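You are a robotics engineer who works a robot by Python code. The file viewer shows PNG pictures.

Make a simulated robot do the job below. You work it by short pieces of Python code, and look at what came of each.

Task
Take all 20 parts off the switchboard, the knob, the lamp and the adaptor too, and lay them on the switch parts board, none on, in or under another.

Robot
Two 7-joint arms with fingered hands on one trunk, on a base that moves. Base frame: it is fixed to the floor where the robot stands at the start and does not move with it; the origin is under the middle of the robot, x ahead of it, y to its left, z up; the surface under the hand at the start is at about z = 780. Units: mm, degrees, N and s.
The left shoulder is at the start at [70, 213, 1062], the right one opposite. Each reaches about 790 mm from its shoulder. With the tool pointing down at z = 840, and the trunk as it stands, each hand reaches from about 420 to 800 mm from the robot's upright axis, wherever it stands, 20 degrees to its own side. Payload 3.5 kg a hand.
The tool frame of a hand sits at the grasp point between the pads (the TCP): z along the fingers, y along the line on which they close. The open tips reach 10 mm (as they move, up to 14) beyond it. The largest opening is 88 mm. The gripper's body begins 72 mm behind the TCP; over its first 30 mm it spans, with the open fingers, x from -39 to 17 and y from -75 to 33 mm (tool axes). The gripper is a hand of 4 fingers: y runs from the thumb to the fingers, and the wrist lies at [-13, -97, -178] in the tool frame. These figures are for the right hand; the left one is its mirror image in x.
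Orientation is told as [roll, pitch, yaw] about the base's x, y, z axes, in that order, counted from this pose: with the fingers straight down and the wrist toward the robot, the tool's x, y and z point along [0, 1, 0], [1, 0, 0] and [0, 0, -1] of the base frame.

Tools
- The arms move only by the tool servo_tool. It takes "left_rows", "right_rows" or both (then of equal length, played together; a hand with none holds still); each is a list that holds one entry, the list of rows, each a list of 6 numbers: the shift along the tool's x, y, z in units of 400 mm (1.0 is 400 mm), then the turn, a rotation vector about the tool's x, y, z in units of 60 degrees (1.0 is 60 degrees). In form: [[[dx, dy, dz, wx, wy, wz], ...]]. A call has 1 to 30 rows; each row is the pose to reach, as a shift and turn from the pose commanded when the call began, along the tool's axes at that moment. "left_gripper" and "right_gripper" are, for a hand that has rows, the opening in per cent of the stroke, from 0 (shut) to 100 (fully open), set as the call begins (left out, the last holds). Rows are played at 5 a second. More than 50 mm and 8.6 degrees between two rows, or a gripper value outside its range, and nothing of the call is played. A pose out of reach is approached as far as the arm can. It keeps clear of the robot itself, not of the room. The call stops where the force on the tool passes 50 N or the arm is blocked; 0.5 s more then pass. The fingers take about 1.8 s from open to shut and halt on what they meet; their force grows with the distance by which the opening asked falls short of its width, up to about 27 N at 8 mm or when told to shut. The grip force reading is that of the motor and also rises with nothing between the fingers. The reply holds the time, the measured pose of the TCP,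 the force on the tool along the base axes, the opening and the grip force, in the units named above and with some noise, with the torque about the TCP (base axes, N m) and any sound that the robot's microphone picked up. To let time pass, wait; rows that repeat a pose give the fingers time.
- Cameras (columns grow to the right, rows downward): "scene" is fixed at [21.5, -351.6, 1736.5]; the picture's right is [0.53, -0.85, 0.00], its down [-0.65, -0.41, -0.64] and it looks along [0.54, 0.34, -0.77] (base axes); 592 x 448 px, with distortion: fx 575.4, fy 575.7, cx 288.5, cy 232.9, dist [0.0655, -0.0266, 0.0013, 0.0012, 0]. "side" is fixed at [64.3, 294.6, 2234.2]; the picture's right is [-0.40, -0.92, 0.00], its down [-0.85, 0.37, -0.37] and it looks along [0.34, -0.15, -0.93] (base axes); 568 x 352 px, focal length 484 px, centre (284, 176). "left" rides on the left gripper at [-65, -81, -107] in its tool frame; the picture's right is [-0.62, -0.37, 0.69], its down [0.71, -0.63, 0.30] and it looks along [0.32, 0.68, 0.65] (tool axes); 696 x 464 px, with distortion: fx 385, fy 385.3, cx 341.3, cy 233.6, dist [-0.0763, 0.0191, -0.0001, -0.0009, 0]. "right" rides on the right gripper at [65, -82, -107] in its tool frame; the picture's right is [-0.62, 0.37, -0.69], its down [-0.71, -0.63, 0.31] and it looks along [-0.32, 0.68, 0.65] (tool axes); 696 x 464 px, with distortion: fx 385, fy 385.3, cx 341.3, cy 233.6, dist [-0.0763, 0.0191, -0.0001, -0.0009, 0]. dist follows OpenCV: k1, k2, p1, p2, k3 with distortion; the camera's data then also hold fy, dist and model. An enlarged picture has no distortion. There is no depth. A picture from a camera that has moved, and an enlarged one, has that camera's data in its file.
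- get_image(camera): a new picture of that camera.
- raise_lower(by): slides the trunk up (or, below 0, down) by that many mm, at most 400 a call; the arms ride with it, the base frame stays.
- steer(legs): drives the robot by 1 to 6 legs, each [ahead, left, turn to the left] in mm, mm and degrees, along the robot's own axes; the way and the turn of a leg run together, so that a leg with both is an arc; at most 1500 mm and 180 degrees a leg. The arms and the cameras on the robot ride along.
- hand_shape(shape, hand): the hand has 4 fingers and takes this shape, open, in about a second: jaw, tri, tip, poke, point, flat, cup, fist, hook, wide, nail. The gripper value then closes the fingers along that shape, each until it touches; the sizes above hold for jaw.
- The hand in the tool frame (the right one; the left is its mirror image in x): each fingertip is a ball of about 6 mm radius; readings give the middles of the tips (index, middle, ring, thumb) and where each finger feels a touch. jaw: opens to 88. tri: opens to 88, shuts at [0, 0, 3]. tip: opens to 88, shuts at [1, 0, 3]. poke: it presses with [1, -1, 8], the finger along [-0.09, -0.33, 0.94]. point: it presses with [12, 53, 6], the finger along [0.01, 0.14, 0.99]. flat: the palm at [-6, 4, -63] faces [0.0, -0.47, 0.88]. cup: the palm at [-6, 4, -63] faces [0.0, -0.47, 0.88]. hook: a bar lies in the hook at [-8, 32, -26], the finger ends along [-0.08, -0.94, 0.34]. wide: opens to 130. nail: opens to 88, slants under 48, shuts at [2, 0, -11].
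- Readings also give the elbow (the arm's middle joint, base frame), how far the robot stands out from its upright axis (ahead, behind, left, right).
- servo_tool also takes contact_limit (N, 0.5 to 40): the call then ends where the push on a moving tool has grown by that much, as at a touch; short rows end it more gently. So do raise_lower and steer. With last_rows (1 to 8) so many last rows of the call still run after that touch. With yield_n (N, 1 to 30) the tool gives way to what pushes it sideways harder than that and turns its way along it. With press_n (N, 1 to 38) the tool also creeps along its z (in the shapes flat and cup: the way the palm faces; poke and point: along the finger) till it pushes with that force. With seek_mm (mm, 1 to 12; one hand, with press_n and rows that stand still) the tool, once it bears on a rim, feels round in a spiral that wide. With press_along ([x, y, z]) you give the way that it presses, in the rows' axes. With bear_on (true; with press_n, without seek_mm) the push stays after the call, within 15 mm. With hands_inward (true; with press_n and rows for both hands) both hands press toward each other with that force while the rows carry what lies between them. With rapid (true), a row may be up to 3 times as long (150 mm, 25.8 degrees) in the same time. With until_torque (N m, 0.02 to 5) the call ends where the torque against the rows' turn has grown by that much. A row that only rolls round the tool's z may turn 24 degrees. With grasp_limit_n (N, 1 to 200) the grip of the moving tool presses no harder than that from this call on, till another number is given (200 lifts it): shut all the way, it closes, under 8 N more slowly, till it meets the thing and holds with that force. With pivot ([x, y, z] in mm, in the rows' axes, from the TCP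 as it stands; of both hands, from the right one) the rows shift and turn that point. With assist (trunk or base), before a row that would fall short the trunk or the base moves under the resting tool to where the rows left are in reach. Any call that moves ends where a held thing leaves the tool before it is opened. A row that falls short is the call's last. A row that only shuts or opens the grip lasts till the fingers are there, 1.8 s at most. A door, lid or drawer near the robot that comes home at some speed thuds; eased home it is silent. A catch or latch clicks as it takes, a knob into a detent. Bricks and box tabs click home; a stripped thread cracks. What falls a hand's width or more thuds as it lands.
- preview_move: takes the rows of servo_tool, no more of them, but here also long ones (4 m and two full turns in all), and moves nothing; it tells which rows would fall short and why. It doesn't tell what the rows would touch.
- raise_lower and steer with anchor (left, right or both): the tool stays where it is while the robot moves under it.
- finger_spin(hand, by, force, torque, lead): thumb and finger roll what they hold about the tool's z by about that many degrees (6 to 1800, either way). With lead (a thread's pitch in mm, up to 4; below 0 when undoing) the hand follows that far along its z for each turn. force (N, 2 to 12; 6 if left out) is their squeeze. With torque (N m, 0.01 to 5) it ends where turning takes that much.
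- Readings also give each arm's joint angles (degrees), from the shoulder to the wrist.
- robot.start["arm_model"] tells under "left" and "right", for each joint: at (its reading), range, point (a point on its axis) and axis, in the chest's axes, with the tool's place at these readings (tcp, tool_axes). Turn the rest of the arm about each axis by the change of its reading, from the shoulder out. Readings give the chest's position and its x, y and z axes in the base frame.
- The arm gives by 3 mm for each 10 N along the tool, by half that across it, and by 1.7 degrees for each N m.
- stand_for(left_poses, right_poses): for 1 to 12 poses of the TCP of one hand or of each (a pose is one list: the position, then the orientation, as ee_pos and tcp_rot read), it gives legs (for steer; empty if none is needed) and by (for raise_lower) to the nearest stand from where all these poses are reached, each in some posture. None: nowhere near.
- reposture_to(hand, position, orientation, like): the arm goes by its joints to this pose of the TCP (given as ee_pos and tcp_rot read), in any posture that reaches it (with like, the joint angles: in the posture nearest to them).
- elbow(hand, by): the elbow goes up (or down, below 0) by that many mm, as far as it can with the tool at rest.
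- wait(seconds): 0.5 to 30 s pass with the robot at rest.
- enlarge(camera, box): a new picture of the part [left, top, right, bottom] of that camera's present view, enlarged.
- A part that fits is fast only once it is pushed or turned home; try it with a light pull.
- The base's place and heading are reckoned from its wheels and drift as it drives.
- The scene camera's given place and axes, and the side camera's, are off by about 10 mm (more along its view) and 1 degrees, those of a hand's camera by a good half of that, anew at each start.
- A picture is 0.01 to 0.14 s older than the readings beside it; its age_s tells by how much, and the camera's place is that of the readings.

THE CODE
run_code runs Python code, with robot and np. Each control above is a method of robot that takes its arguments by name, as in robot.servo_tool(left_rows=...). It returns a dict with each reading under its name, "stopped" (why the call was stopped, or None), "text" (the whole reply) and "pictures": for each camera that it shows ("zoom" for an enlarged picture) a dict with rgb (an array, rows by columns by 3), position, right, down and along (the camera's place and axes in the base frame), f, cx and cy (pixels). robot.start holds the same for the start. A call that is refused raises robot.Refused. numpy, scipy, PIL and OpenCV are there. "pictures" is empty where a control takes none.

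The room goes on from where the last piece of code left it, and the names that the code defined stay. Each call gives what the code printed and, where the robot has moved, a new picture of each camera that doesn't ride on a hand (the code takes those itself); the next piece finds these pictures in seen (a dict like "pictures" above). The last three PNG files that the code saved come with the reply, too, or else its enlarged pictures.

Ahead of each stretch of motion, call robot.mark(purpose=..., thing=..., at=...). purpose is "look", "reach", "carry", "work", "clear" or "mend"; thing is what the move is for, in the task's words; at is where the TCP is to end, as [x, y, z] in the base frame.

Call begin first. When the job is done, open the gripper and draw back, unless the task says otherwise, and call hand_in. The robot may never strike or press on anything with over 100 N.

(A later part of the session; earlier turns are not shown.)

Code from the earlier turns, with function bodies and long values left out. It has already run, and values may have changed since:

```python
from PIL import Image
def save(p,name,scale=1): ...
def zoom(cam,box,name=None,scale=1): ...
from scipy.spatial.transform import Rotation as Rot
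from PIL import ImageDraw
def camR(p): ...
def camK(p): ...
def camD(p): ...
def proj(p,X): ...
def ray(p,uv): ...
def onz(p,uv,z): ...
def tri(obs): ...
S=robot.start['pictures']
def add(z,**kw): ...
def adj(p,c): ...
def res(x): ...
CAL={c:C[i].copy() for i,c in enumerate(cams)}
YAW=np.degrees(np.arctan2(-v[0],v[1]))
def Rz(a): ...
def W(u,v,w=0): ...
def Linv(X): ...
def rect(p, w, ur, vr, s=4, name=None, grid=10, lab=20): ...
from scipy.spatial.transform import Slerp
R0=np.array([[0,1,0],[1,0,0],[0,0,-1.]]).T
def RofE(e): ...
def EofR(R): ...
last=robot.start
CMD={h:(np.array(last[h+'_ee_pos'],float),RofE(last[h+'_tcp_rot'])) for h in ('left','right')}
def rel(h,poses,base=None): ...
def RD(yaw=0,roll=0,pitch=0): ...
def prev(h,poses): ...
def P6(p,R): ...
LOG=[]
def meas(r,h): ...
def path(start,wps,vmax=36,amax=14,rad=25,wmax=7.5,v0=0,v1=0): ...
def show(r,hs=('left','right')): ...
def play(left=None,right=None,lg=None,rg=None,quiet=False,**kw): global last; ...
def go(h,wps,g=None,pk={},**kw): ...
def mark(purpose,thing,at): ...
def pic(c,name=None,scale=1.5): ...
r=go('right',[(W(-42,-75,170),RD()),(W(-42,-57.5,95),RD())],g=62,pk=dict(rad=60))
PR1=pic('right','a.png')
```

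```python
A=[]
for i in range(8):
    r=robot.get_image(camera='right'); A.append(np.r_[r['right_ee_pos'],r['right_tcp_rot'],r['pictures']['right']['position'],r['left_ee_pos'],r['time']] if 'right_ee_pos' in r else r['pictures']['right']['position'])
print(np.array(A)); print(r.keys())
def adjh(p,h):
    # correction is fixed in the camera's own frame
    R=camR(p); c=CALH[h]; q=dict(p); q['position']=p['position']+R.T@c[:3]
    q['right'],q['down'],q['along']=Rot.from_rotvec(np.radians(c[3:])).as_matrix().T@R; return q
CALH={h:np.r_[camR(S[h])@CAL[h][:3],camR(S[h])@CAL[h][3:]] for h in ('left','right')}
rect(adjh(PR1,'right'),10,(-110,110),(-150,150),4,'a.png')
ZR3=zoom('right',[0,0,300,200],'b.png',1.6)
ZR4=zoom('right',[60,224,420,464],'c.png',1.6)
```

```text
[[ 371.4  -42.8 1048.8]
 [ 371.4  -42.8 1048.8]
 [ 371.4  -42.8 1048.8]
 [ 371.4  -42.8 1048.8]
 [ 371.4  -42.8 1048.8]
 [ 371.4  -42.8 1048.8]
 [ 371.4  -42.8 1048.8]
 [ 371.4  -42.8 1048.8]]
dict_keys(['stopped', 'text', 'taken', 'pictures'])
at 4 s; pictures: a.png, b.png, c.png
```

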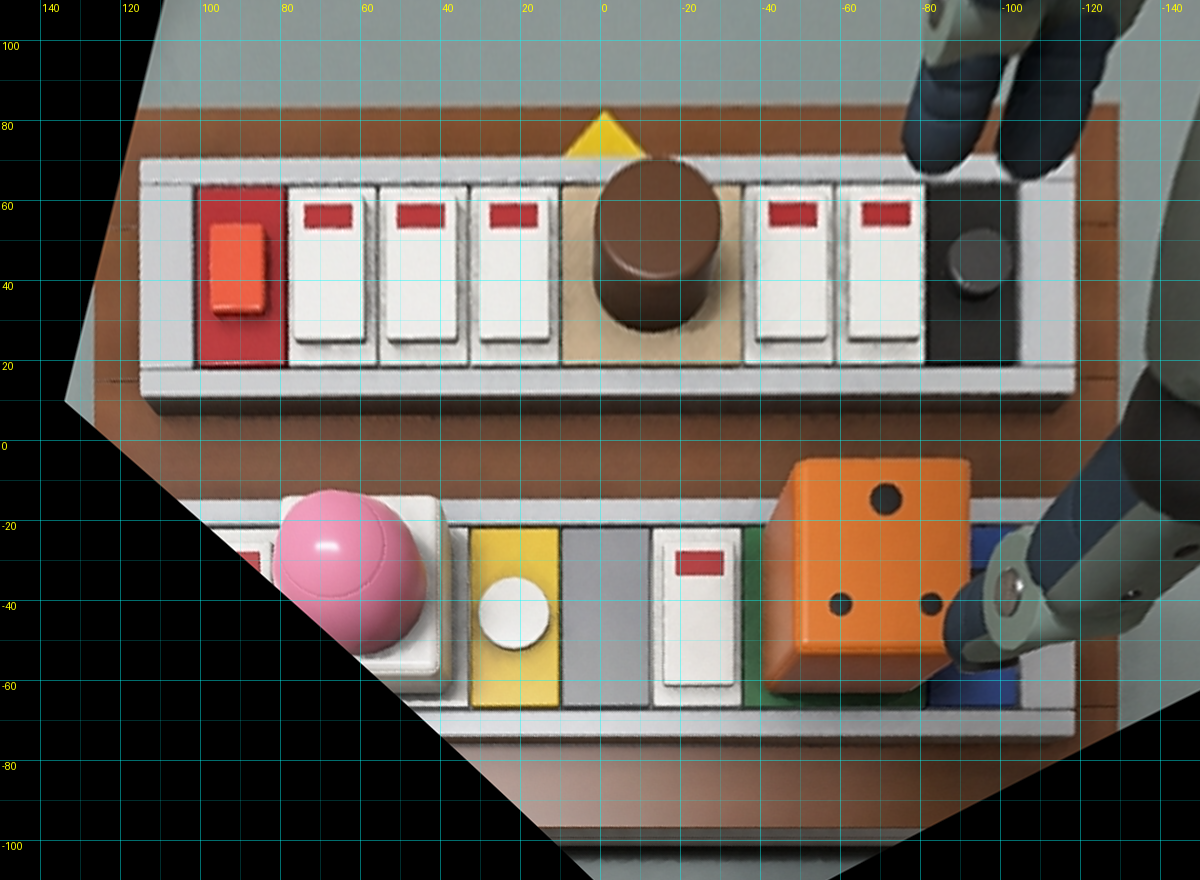

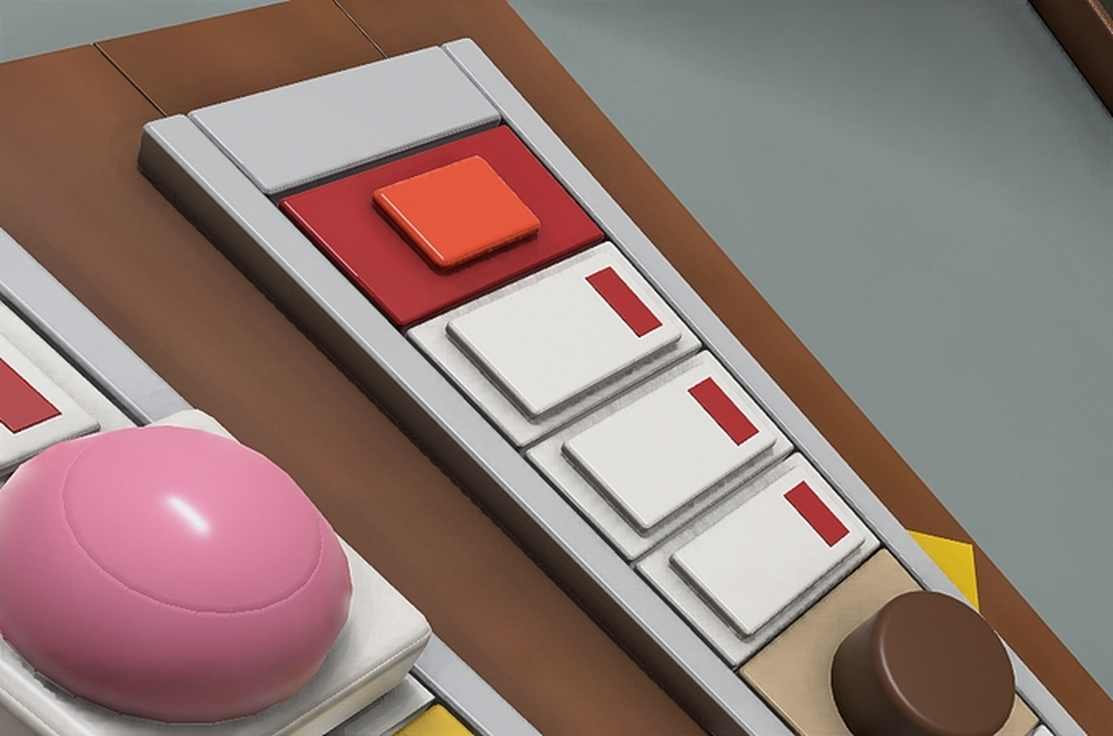

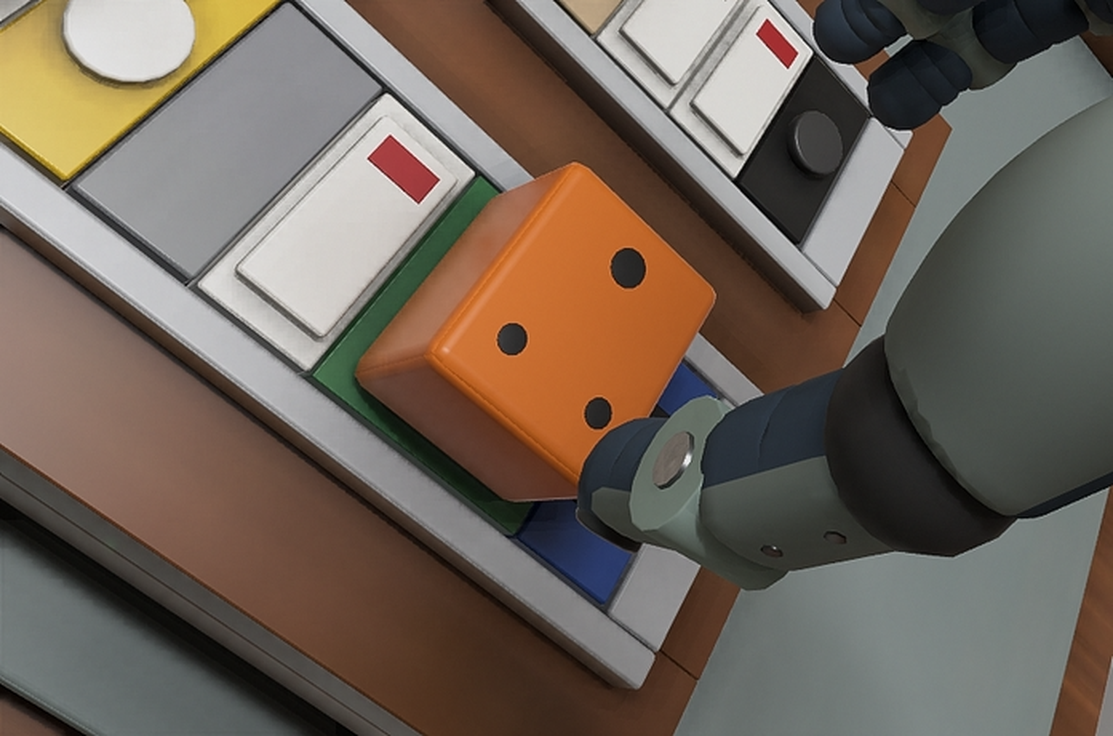

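```python
def overlay_tips(p,r,h,name,scale=1.6,adjf=True,extra=None):
    q=adjh(p,h) if adjf else p
    I=Image.fromarray(np.asarray(p['rgb']).astype(np.uint8)); I=I.resize((int(I.width*scale),int(I.height*scale)),Image.LANCZOS); d=ImageDraw.Draw(I)
    t,R=meas(r,h)
    for f in r[h+'_fingertips']:
        X=t+R@np.array(f); n=X-q['position']; n/=np.linalg.norm(n); a=np.cross(n,[0,0,1]);a/=np.linalg.norm(a);b=np.cross(n,a)
        ring=[X+6*(np.cos(k)*a+np.sin(k)*b) for k in np.linspace(0,2*np.pi,40)]
        uv=(proj(q,ring)+0.5)*scale; d.line([tuple(x) for x in uv],fill=(0,255,0),width=1)
    if extra is not None:
        for L in extra:
            uv=(proj(q,L)+0.5)*scale; d.line([tuple(x) for x in uv],fill=(255,0,255),width=1)
    I.save(name)
for r_,p_ in ((robot.start,S['right']),(last,PR1)):
    t,R=meas(r_,'right'); print(R.T@(p_['position']-t), (camR(p_)@R).round(4))
ZT1=zoom('right',[300,185,400,285]); overlay_tips(ZT1,last,'right','a.png')
ZT2=zoom('right',[215,340,315,440]); overlay_tips(ZT2,last,'right','b.png')
ZT3=zoom('left',[370,370,470,464]); overlay_tips(ZT3,last,'left','c.png')
```

```text
[  65.7   -80.19 -108.26] [[-0.62  0.37 -0.69]
 [-0.71 -0.63  0.31]
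 [-0.32  0.68  0.65]]
[  63.1   -80.5  -108.42] [[-0.62  0.37 -0.69]
 [-0.71 -0.63  0.3 ]
 [-0.33  0.68  0.65]]
at 4 s; pictures: a.png, b.png, c.png
```

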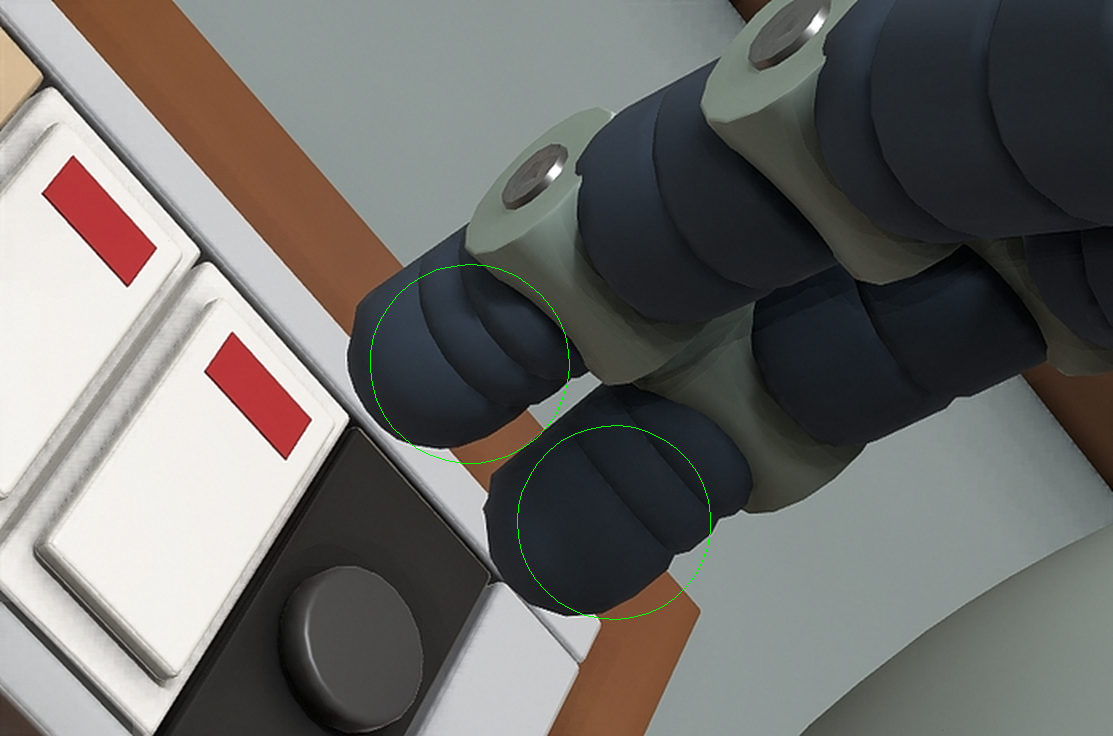

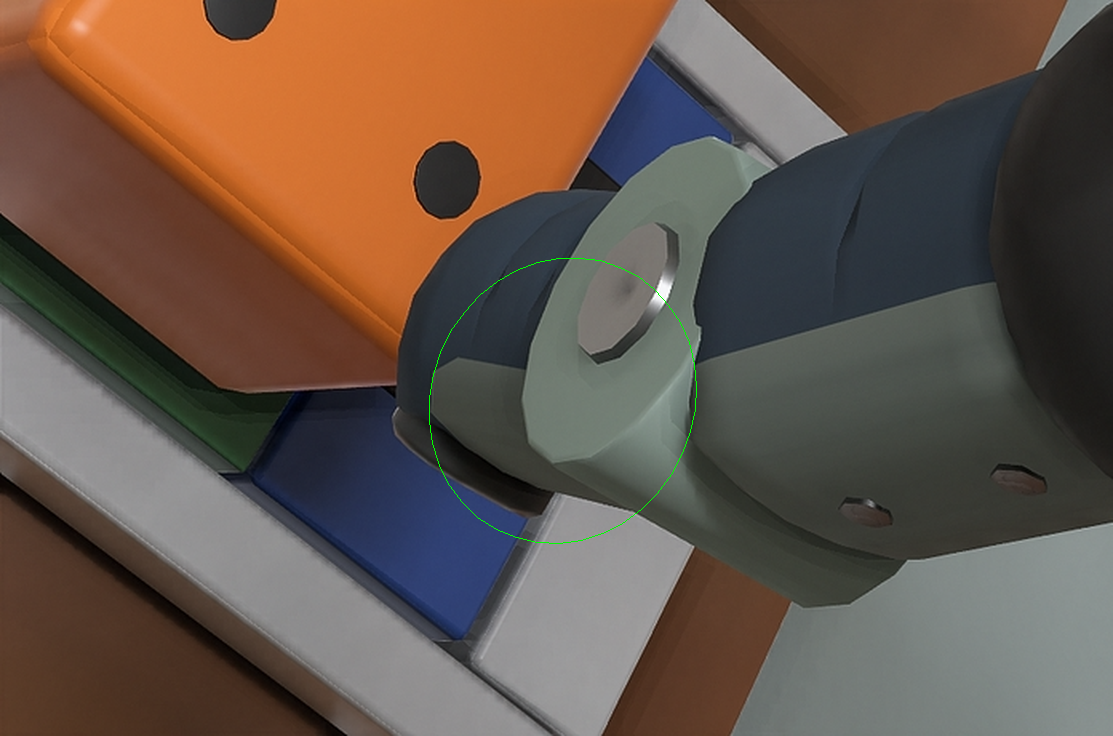

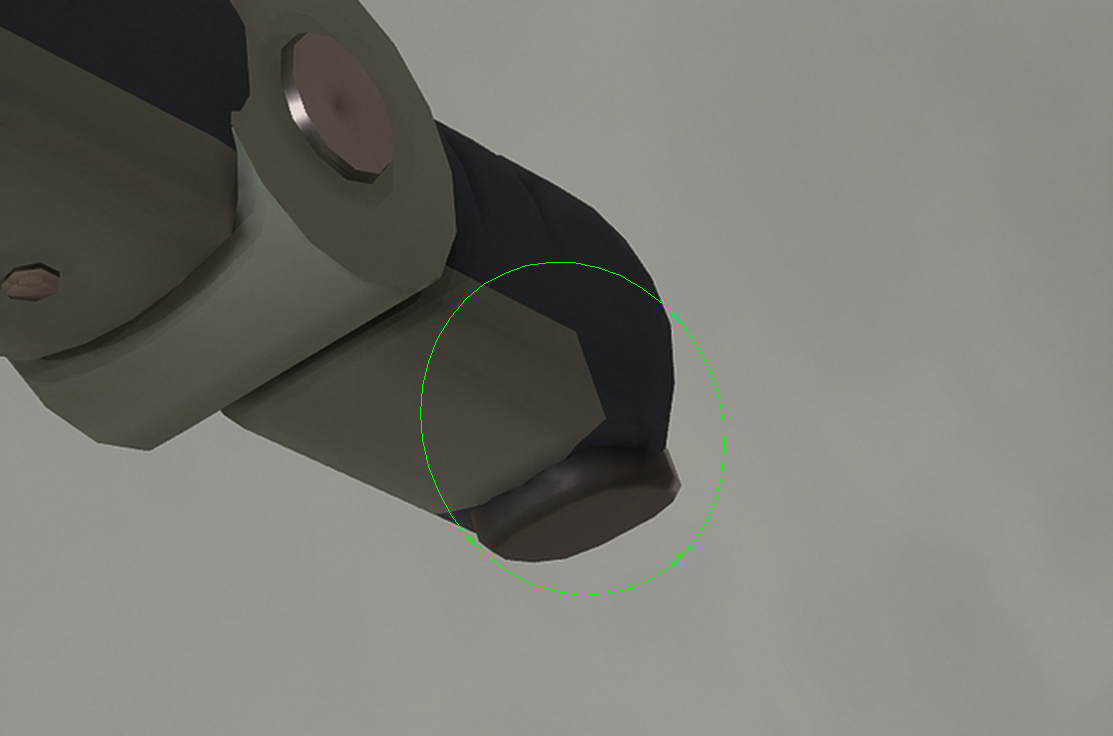

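```python
for a in (-30,-40,-45):
    print(a,prev('right',[(W(-42,-50,70),RD(roll=a)),(W(-42,-57.5,28),RD(roll=a)),(W(-42,-57.5,80),RD(roll=a)),(W(20,-150,80),RD(roll=a+60)),(W(150,-220,30),RD(roll=a+90)),(W(150,-220,-30),RD(roll=a+90))]))
    print(a,prev('left',[(W(-42,50,90),RD(roll=-a)),(W(-42,57.5,20),RD(roll=-a)),(W(-42,57.5,80),RD(roll=-a)),(W(-42,200,80),RD(roll=-a-60)),(W(-60,420,30),RD(roll=-a-90)),(W(-60,420,-30),RD(roll=-a-90))]))
```

```text
-30 every row is in reach
right fingertips at the last pose, as now bent (base frame): [[643.0, -308.0, 819.0], [642.0, -315.0, 807.0], [592.0, -358.0, 819.0], [569.0, -300.0, 813.0]]
-30 left hand would fall short: row 1, 2, 3, 4 (row 1: the arm would meet the other arm; short by 71.0 mm and 7.0 degrees; another posture of the arm reaches the last pose; with assist the robot looks for a place from which the rows are in reach)
left fingertips at the last pose, as now bent (base frame): [[545.0, 344.0, 818.0], [547.0, 350.0, 806.0], [548.0, 359.0, 795.0], [448.0, 362.0, 814.0]]
-40 every row is in reach
right fingertips at the last pose, as now bent (base frame): [[643.0, -308.0, 818.0], [642.0, -317.0, 807.0], [592.0, -356.0, 828.0], [569.0, -301.0, 813.0]]
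-40 left hand would fall short: row 1, 2, 3, 4 (row 1: the arm would meet the other arm; short by 93.0 mm and 13.0 degrees; another posture of the arm reaches the last pose; with assist the robot looks for a place from which the rows are in reach)
left fingertips at the last pose, as now bent (base frame): [[545.0, 343.0, 817.0], [547.0, 351.0, 806.0], [549.0, 362.0, 797.0], [448.0, 362.0, 814.0]]
-45 right hand would fall short: row 1, 2, 3 (row 1: the arm would meet the robot's body; short by 4.0 mm and 7.0 degrees; another posture of the arm reaches the last pose; with assist the robot looks for a place from which the rows are in reach)
right fingertips at the last pose, as now bent (base frame): [[643.0, -307.0, 818.0], [642.0, -317.0, 808.0], [592.0, -355.0, 832.0], [569.0, -301.0, 812.0]]
-45 left hand would fall short: row 1, 2, 3, 4 (row 1: the arm would meet the other arm; short by 99.0 mm and 16.0 degrees; another posture of the arm reaches the last pose; with assist the robot looks for a place from which the rows are in reach)
left fingertips at the last pose, as now bent (base frame): [[545.0, 343.0, 817.0], [547.0, 352.0, 806.0], [549.0, 364.0, 799.0], [448.0, 362.0, 814.0]]
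at 4 s; pictures: scene, side
```

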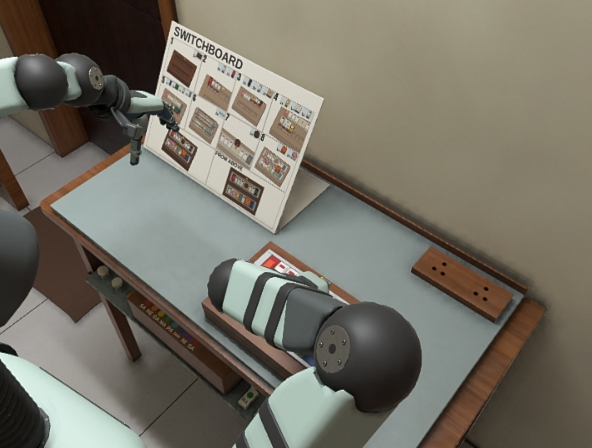

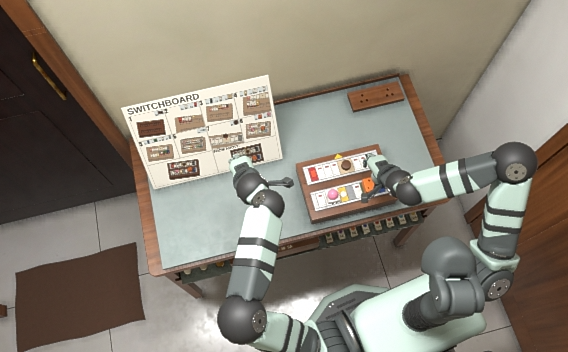

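```python
zz=zoom('side',[420,90,568,330],'a.png',2)
q=adj(S['side'],CAL['side'])
for uv in [(456,194),(467,220),(473,92.5)]:
    print(uv,Linv(onz(q,uv,0)))
print(Linv(last['right_elbow']),Linv(robot.start['right_elbow']))
```

```text
(456, 194) [  88.84 -680.65 -843.78]
(467, 220) [ -47.18 -681.86 -843.78]
(473, 92.5) [ 599.8  -981.29 -843.78]
[-210.98 -259.96  444.92] [-293.77 -375.84  437.02]
at 4 s; pictures: a.png
```

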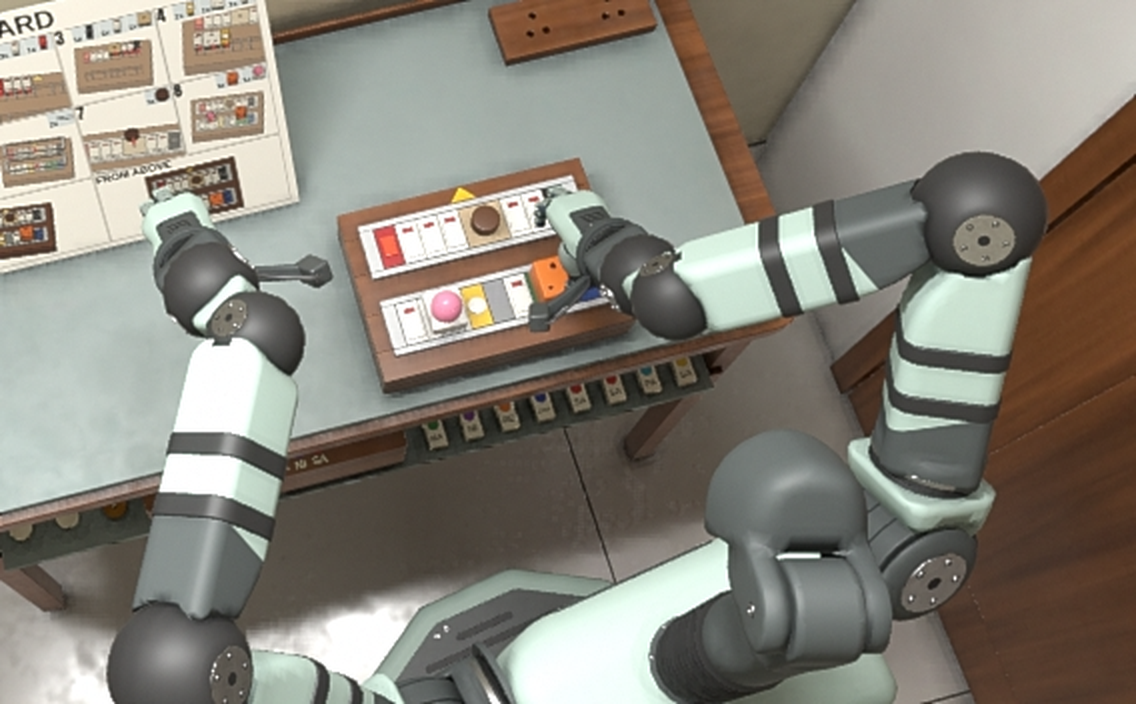

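```python
CAMOFF={'right':np.array([65,-82,-107.]),'left':np.array([-65,-81,-107.])}
def campose(p,h):
    Rc=camR(p); Rt=Rc.T@CAMROT[h]; return p['position']-Rt@CAMOFF[h],Rt
CAMROT={h:camR(S[h])@RofE([0,0.15,0]) for h in ('left','right')}
def tcp_for(tip,R,z=3): return tip-R[:,2]*z
CMD['right']=(CMD['right'][0]+Rz(YAW)@np.array([0.5,1.2,2.0]),CMD['right'][1])
Rg=RD(roll=-35); pg=tcp_for(W(-42.5,-56.5,27),Rg)
mark('reach','the adaptor',pg)
r=go('right',[(pg+np.array([0,0,32]),Rg),(pg,Rg)],pk=dict(vmax=25,amax=8))
p=pic('right','a.png'); t,R=campose(p,'right'); print(Linv(t),EofR(R),EofR(Rg))
zoom('side',[330,150,420,220],'b.png',1.5);
```

```text
right uvw [-42.8 -53.2  30.2] cmd [-42.5 -54.8  29.5] rot [-35.    0.1  -8.5] F [0.0, 0.6, -0.3] T [0.0, 0.0, 0.03] gap 62.8 gf 0.0
t 6.2 stopped None {"right joints allow a turn about the tool's z of": [0.0, -160.0]}
[-41.78 -53.93  31.01] [-34.93   0.07  -8.76] [-35.     0.    -8.83]
at 6 s; pictures: scene, side, a.png, b.png
```

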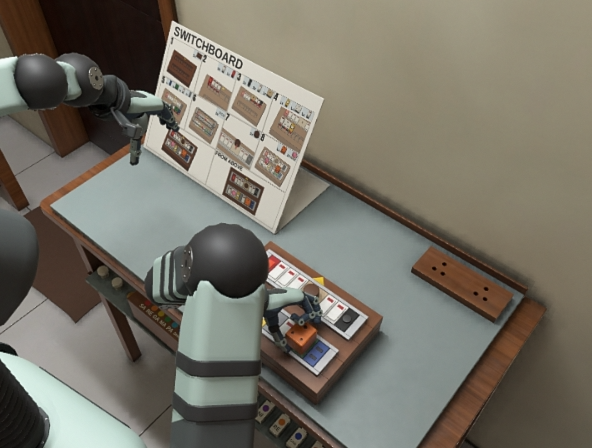

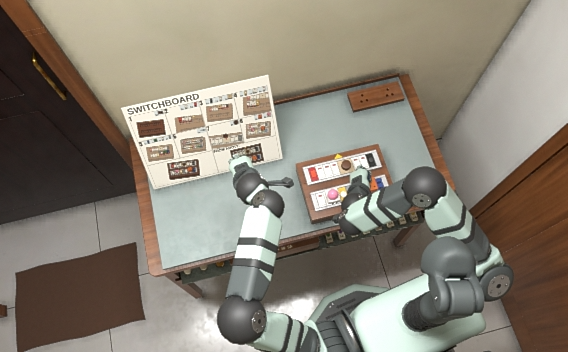

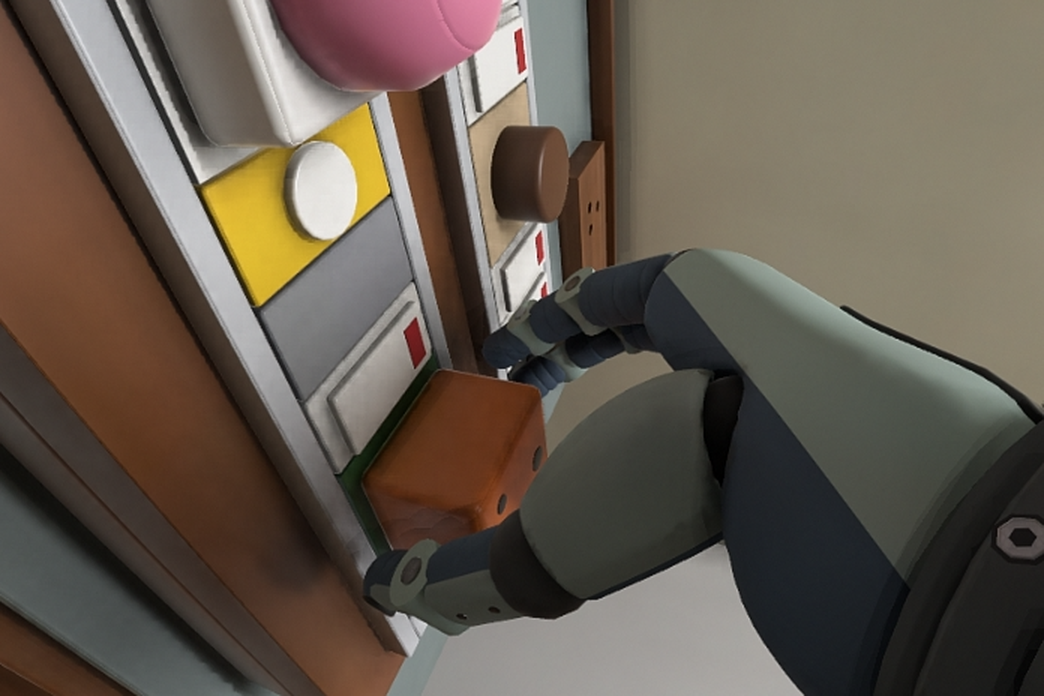

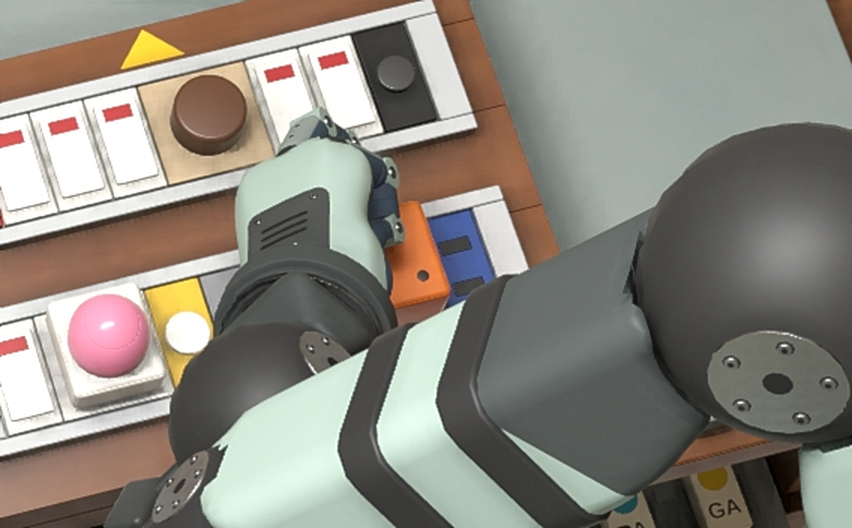

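```python
REF1=zoom('scene',[275,295,395,410],'a.png',1.5)
PR2=p
mark('work','the adaptor',pg+np.array([0,0,25]))
r=play(right=[CMD['right']],rg=0,grasp_limit_n=22)
print(r['right_fingertips'])
zoom('scene',[275,295,395,410],'b.png',1.5); p=pic('right','c.png');t,R=campose(p,'right'); print(Linv(t),EofR(R))
```

```text
right uvw [-43.2 -53.4  30.3] cmd [-42.5 -54.8  29.5] rot [-34.8   0.   -8.6] F [-0.1, -0.7, 0.9] T [-0.03, 0.01, -0.02] gap 32.2 gf 21.9
t 8.1 stopped None {'left_mean force': [0.02, 0.11, 0.07], 'right_mean force': [0.16, -0.27, 0.0], 'right_touch': [[7.1, 17.9, 3.1], [-8.4, 17.9, 3.5], None, [0.1, -24.0, 3.3]], "right joints allow a turn about the tool's z of": [0.0, -160.0]}
[[7.1, 21.3, 3.0], [-8.0, 21.4, 2.3], [-21.0, -6.0, -50.0], [-0.6, -27.7, 3.6]]
[-42.1  -54.15  31.09] [-34.91   0.06  -8.74]
at 8 s; pictures: scene, side, a.png, b.png, c.png
```

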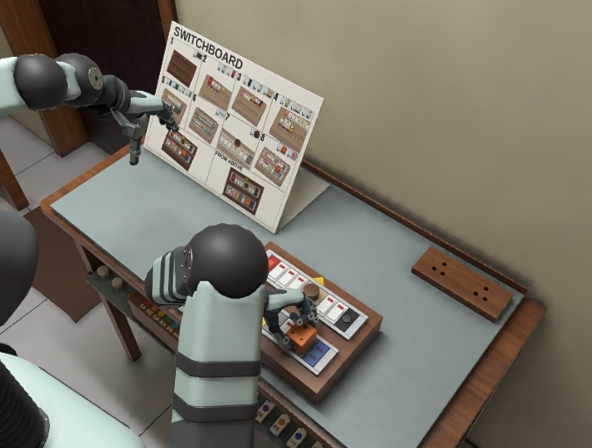

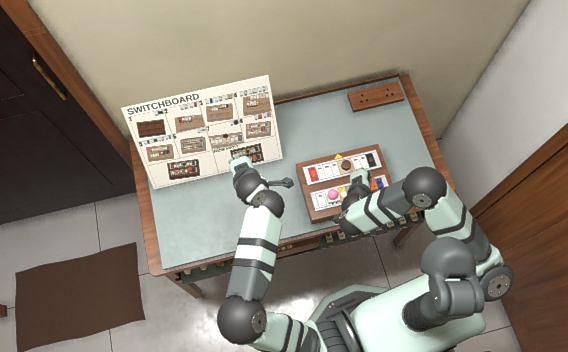

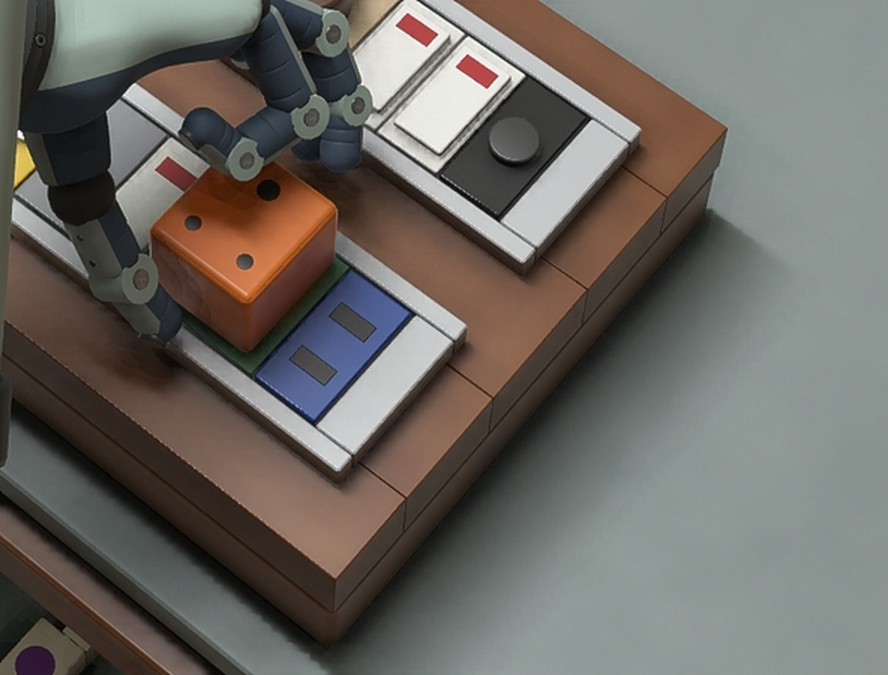

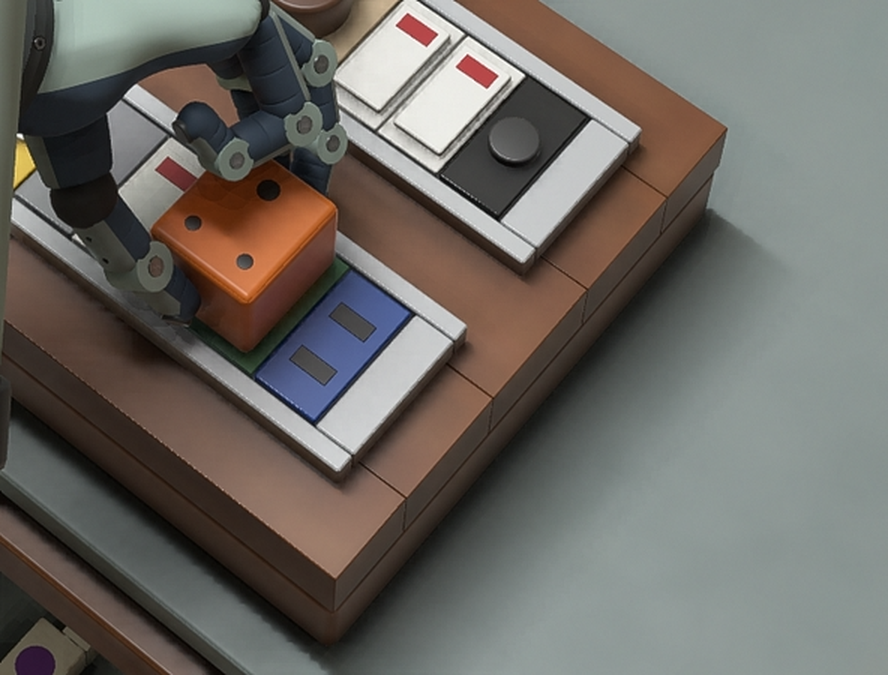

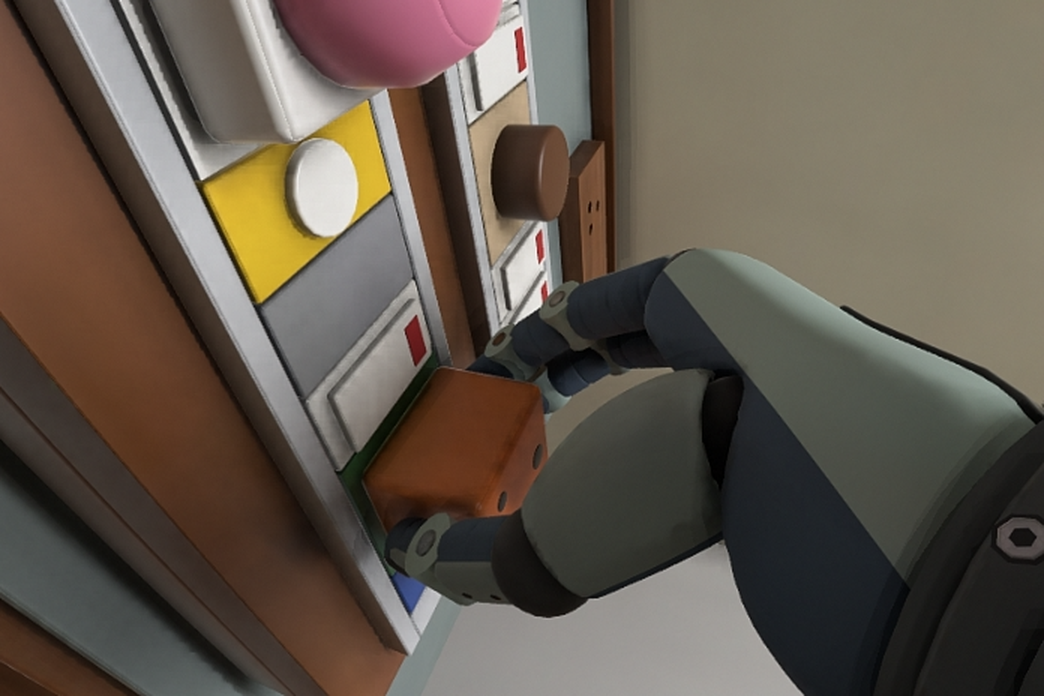

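```python
UP=np.array([0,0,1.])
p0,Rc=CMD['right']
r=play(right=[(p0+UP*d,Rc) for d in (1.5,3,4.5,6,8)])
print(r['right_fingertips'])
zoom('scene',[275,295,395,410],'b.png',1.5); p=pic('right','c.png');t,R=campose(p,'right'); print(Linv(t),EofR(R))
```

```text
right uvw [-43.  -53.8  36. ] cmd [-42.5 -54.8  37.5] rot [-34.9   0.   -8.6] F [-0.5, -0.6, -0.5] T [-0.01, 0.0, 0.03] gap 30.8 gf 21.9
t 9.6 stopped None {'right_touch': [[8.0, 18.2, 2.9], [-6.6, 17.1, 2.7], None, [1.3, -24.9, 2.9]], "right joints allow a turn about the tool's z of": [0.0, -160.0], 'heard': 'pop'}
[[7.8, 21.1, 3.3], [-7.5, 20.8, 2.9], [-20.7, -3.0, -54.5], [1.1, -27.9, 2.9]]
[-41.64 -54.34  36.95] [-34.98   0.12  -8.57]
at 10 s; pictures: scene, side, b.png, c.png
```

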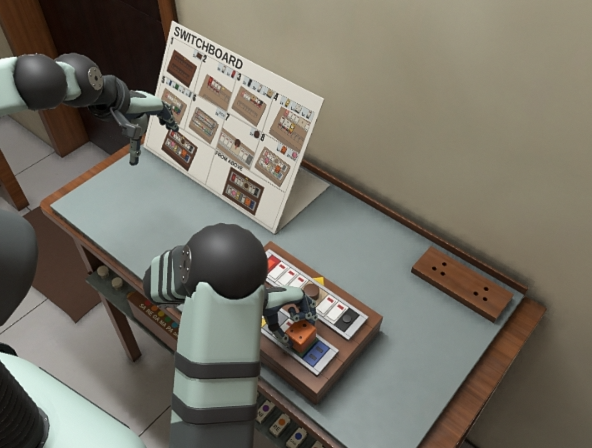

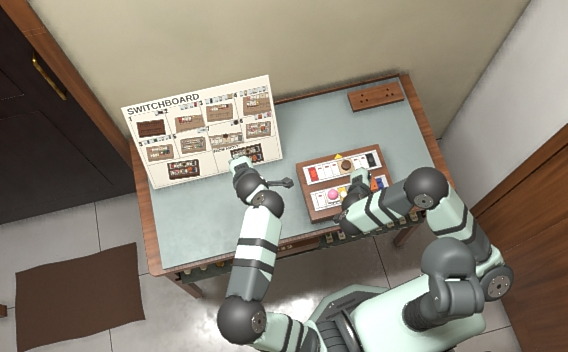

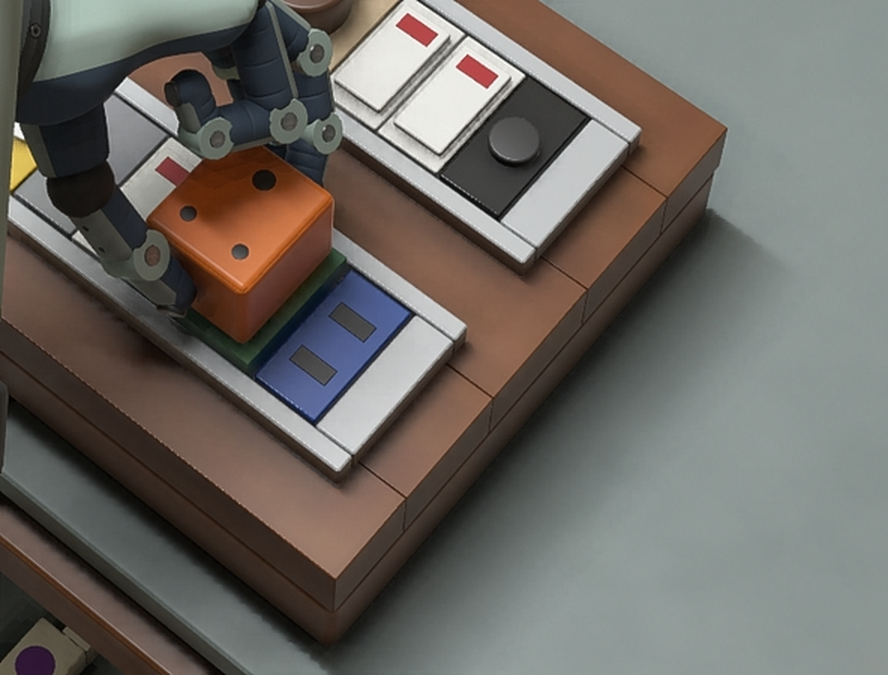

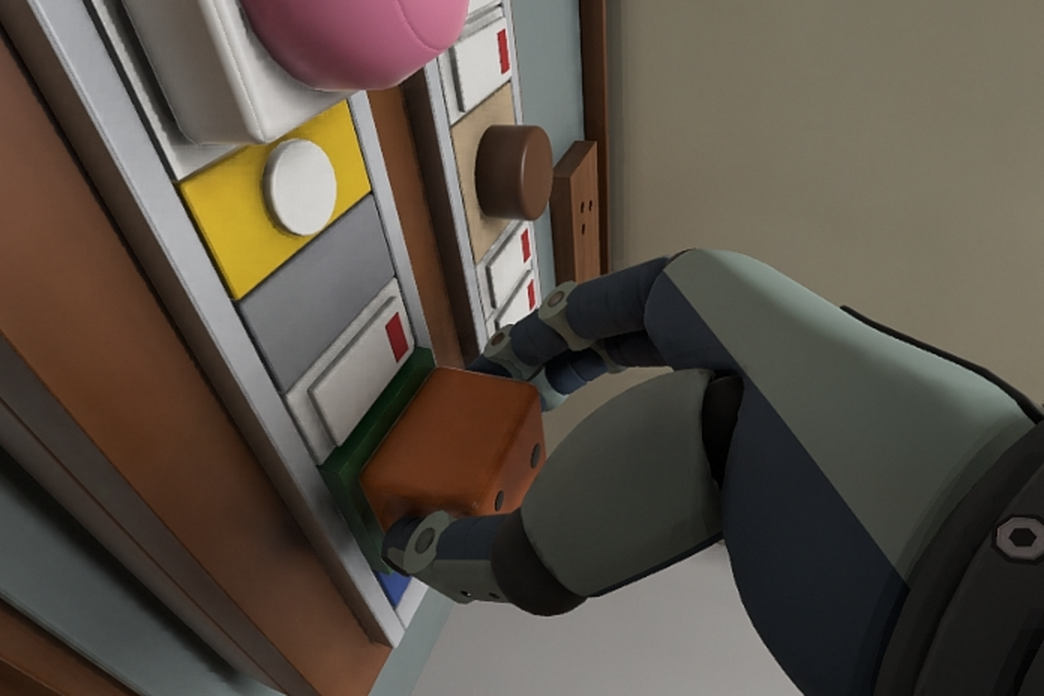

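```python
RhR=RD(roll=55); RhL=RD(roll=-55)
HO=W(20,0,100)                      # fingertip centre on the adaptor at the hand-over
p0,Rc=CMD['right']
pr=path(CMD['right'],[(p0+UP*45,Rc,8),(tcp_for(HO,RhR),RhR)],vmax=25,amax=7)
gl=tcp_for(HO+Rz(YAW)@np.array([-3,39,0]),RhL); pre=gl-RhL[:,2]*55
pl=path(CMD['left'],[(pre,RhL)],vmax=20,amax=5,wmax=4.5)
print(len(pr),len(pl))
pl=[CMD['left']]*(len(pr)-len(pl))+pl if len(pr)>len(pl) else pl
pr2=pr+[pr[-1]]*(len(pl)-len(pr))
print(robot.preview_move(left_rows=[rel('left',pl)],right_rows=[rel('right',pr2)])['text'])
print(robot.preview_move(left_rows=[rel('left',[(pre,RhL),(gl,RhL),(gl+Rz(YAW)@np.array([0,40,0]),RhL),(W(70,215,30),RhL),(W(70,215,-25),RhL)])],right_rows=[rel('right',[pr[-1]]*3+[(W(180,-200,60),RhR),(W(180,-200,-28),RhR)])])['text'])
```

```text
17 16
every row is in reach
left fingertips at the last pose, as now bent (base frame): [[570.0, 2.0, 981.0], [572.0, 9.0, 969.0], [574.0, 19.0, 959.0], [473.0, 21.0, 977.0]]
right fingertips at the last pose, as now bent (base frame): [[531.0, -71.0, 949.0], [530.0, -80.0, 937.0], [497.0, -131.0, 959.0], [482.0, -68.0, 943.0]]
every row is in reach
left fingertips at the last pose, as now bent (base frame): [[642.0, 121.0, 823.0], [645.0, 128.0, 811.0], [646.0, 138.0, 801.0], [545.0, 140.0, 819.0]]
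right fingertips at the last pose, as now bent (base frame): [[659.0, -291.0, 820.0], [658.0, -299.0, 807.0], [625.0, -350.0, 829.0], [610.0, -287.0, 814.0]]
at 10 s; pictures: scene, side
```

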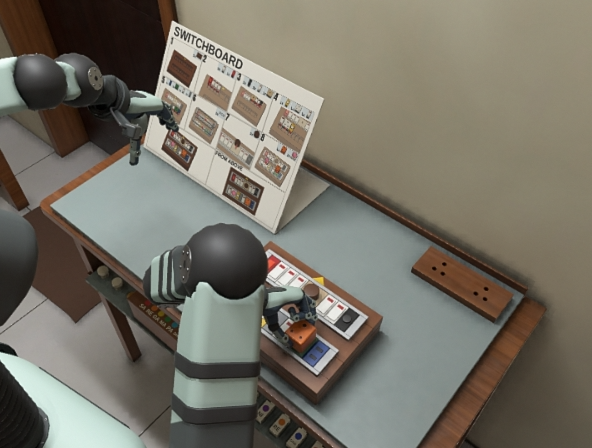

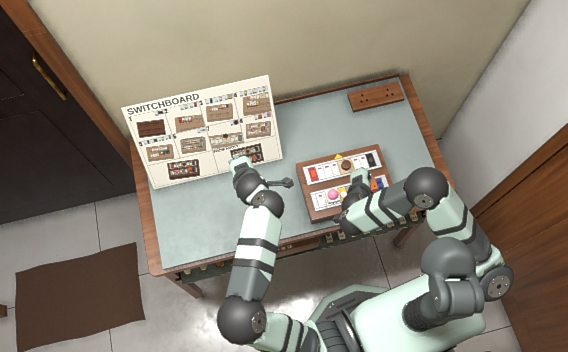

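```python
mark('carry','the adaptor with its socket',p0+UP*40)
r=go('right',[(p0+UP*40,Rc)],pk=dict(vmax=12,amax=5))
zoom('scene',[265,280,345,370],'b.png',1.5); p=pic('right','c.png');PR3=p;t,R=campose(p,'right'); print(Linv(t),EofR(R))
```

```text
right uvw [-44.3 -53.9  77.6] cmd [-42.5 -54.8  77.5] rot [-34.8  -0.1  -8.6] F [0.5, -0.1, -0.4] T [0.02, 0.02, 0.01] gap 30.8 gf 22.3
t 11.3 stopped None {'right_touch': [[8.0, 17.8, 3.6], [-6.5, 17.7, 3.0], None, [0.4, -24.6, 3.5]], "right joints allow a turn about the tool's z of": [0.0, -160.0]}
[-42.74 -53.69  76.87] [-34.83   0.17  -8.59]
at 11 s; pictures: scene, side, b.png, c.png
```

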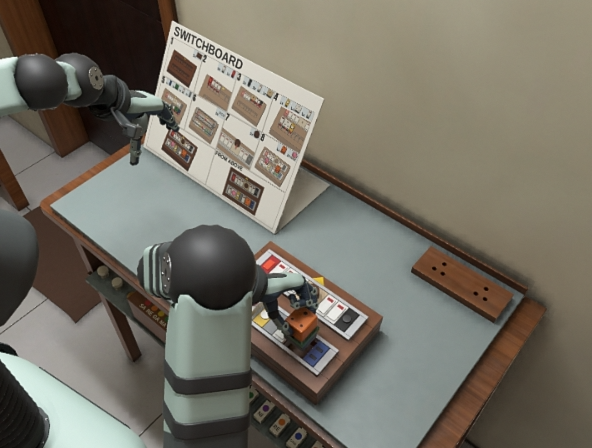

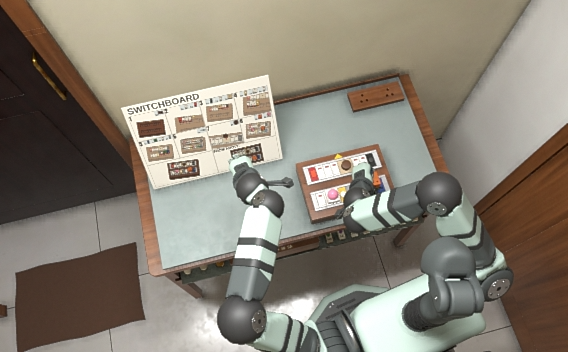

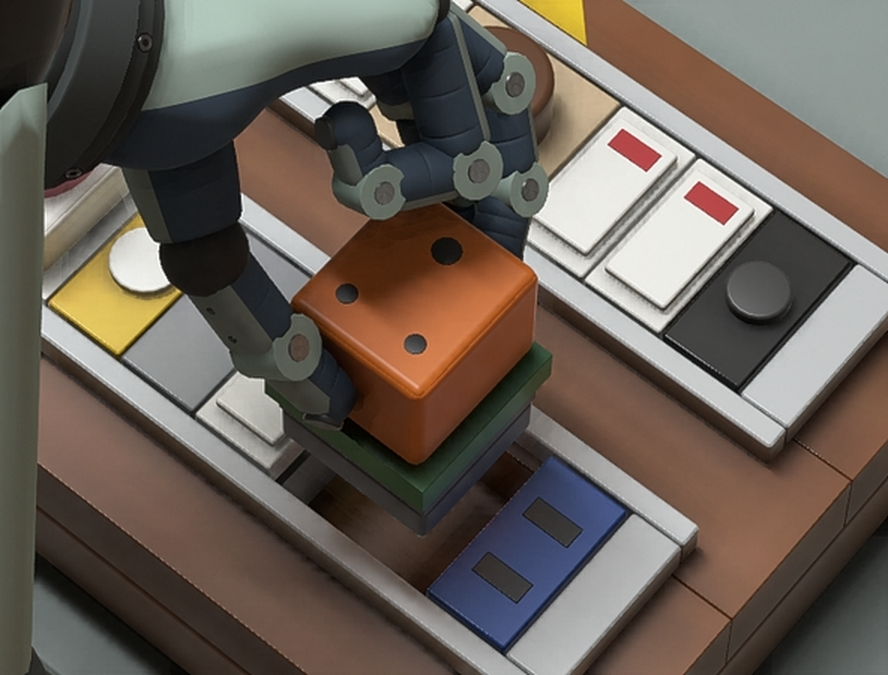

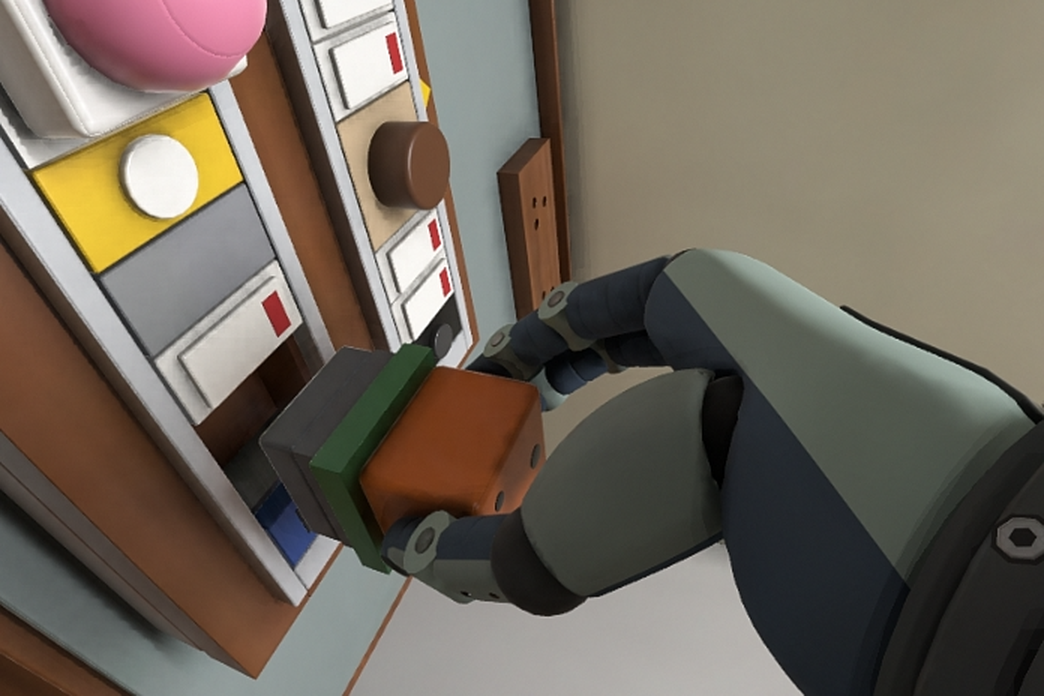

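```python
mark('reach','the green socket on the adaptor',pre)
r=robot.hand_shape(shape='tri',hand='left')
pr=path(CMD['right'],[(tcp_for(HO,RhR),RhR)],vmax=25,amax=7,wmax=7)
pl=path(CMD['left'],[(pre,RhL)],vmax=20,amax=5,wmax=4.5)
r=play(left=pl,right=pr,lg=62)
PL1=pic('left','a.png'); PR4=pic('right','b.png')
for h,p in (('left',PL1),('right',PR4)): t,R=campose(p,h); print(h,Linv(t),EofR(R))
ZH=zoom('side',[290,130,400,200],'c.png',1.8)
```

```text
left uvw [ 19.5  87.  133.9] cmd [ 17.   86.5 133.3] rot [-54.9  -0.2  -8.5] F [-0.1, -0.3, 0.8] T [-0.02, -0.02, 0.01] gap 61.1 gf 0.1
right uvw [ 19.   -1.  100.4] cmd [ 20.   -2.5 101.7] rot [54.9  0.1 -8.9] F [0.2, 0.6, 0.3] T [-0.02, -0.02, -0.01] gap 30.8 gf 21.9
t 16.6 stopped None {'right_touch': [[8.1, 17.1, 3.4], [-6.1, 16.8, 3.0], None, [0.9, -25.4, 2.6]], "left joints allow a turn about the tool's z of": [110.0, -250.0], "right joints allow a turn about the tool's z of": [200.0, -230.0]}
left [ 16.92  87.78 132.98] [-54.86  -0.14  -8.76]
right [ 19.09  -1.92 101.4 ] [54.73  0.25 -8.82]
at 17 s; pictures: scene, side, a.png, b.png, c.png
```

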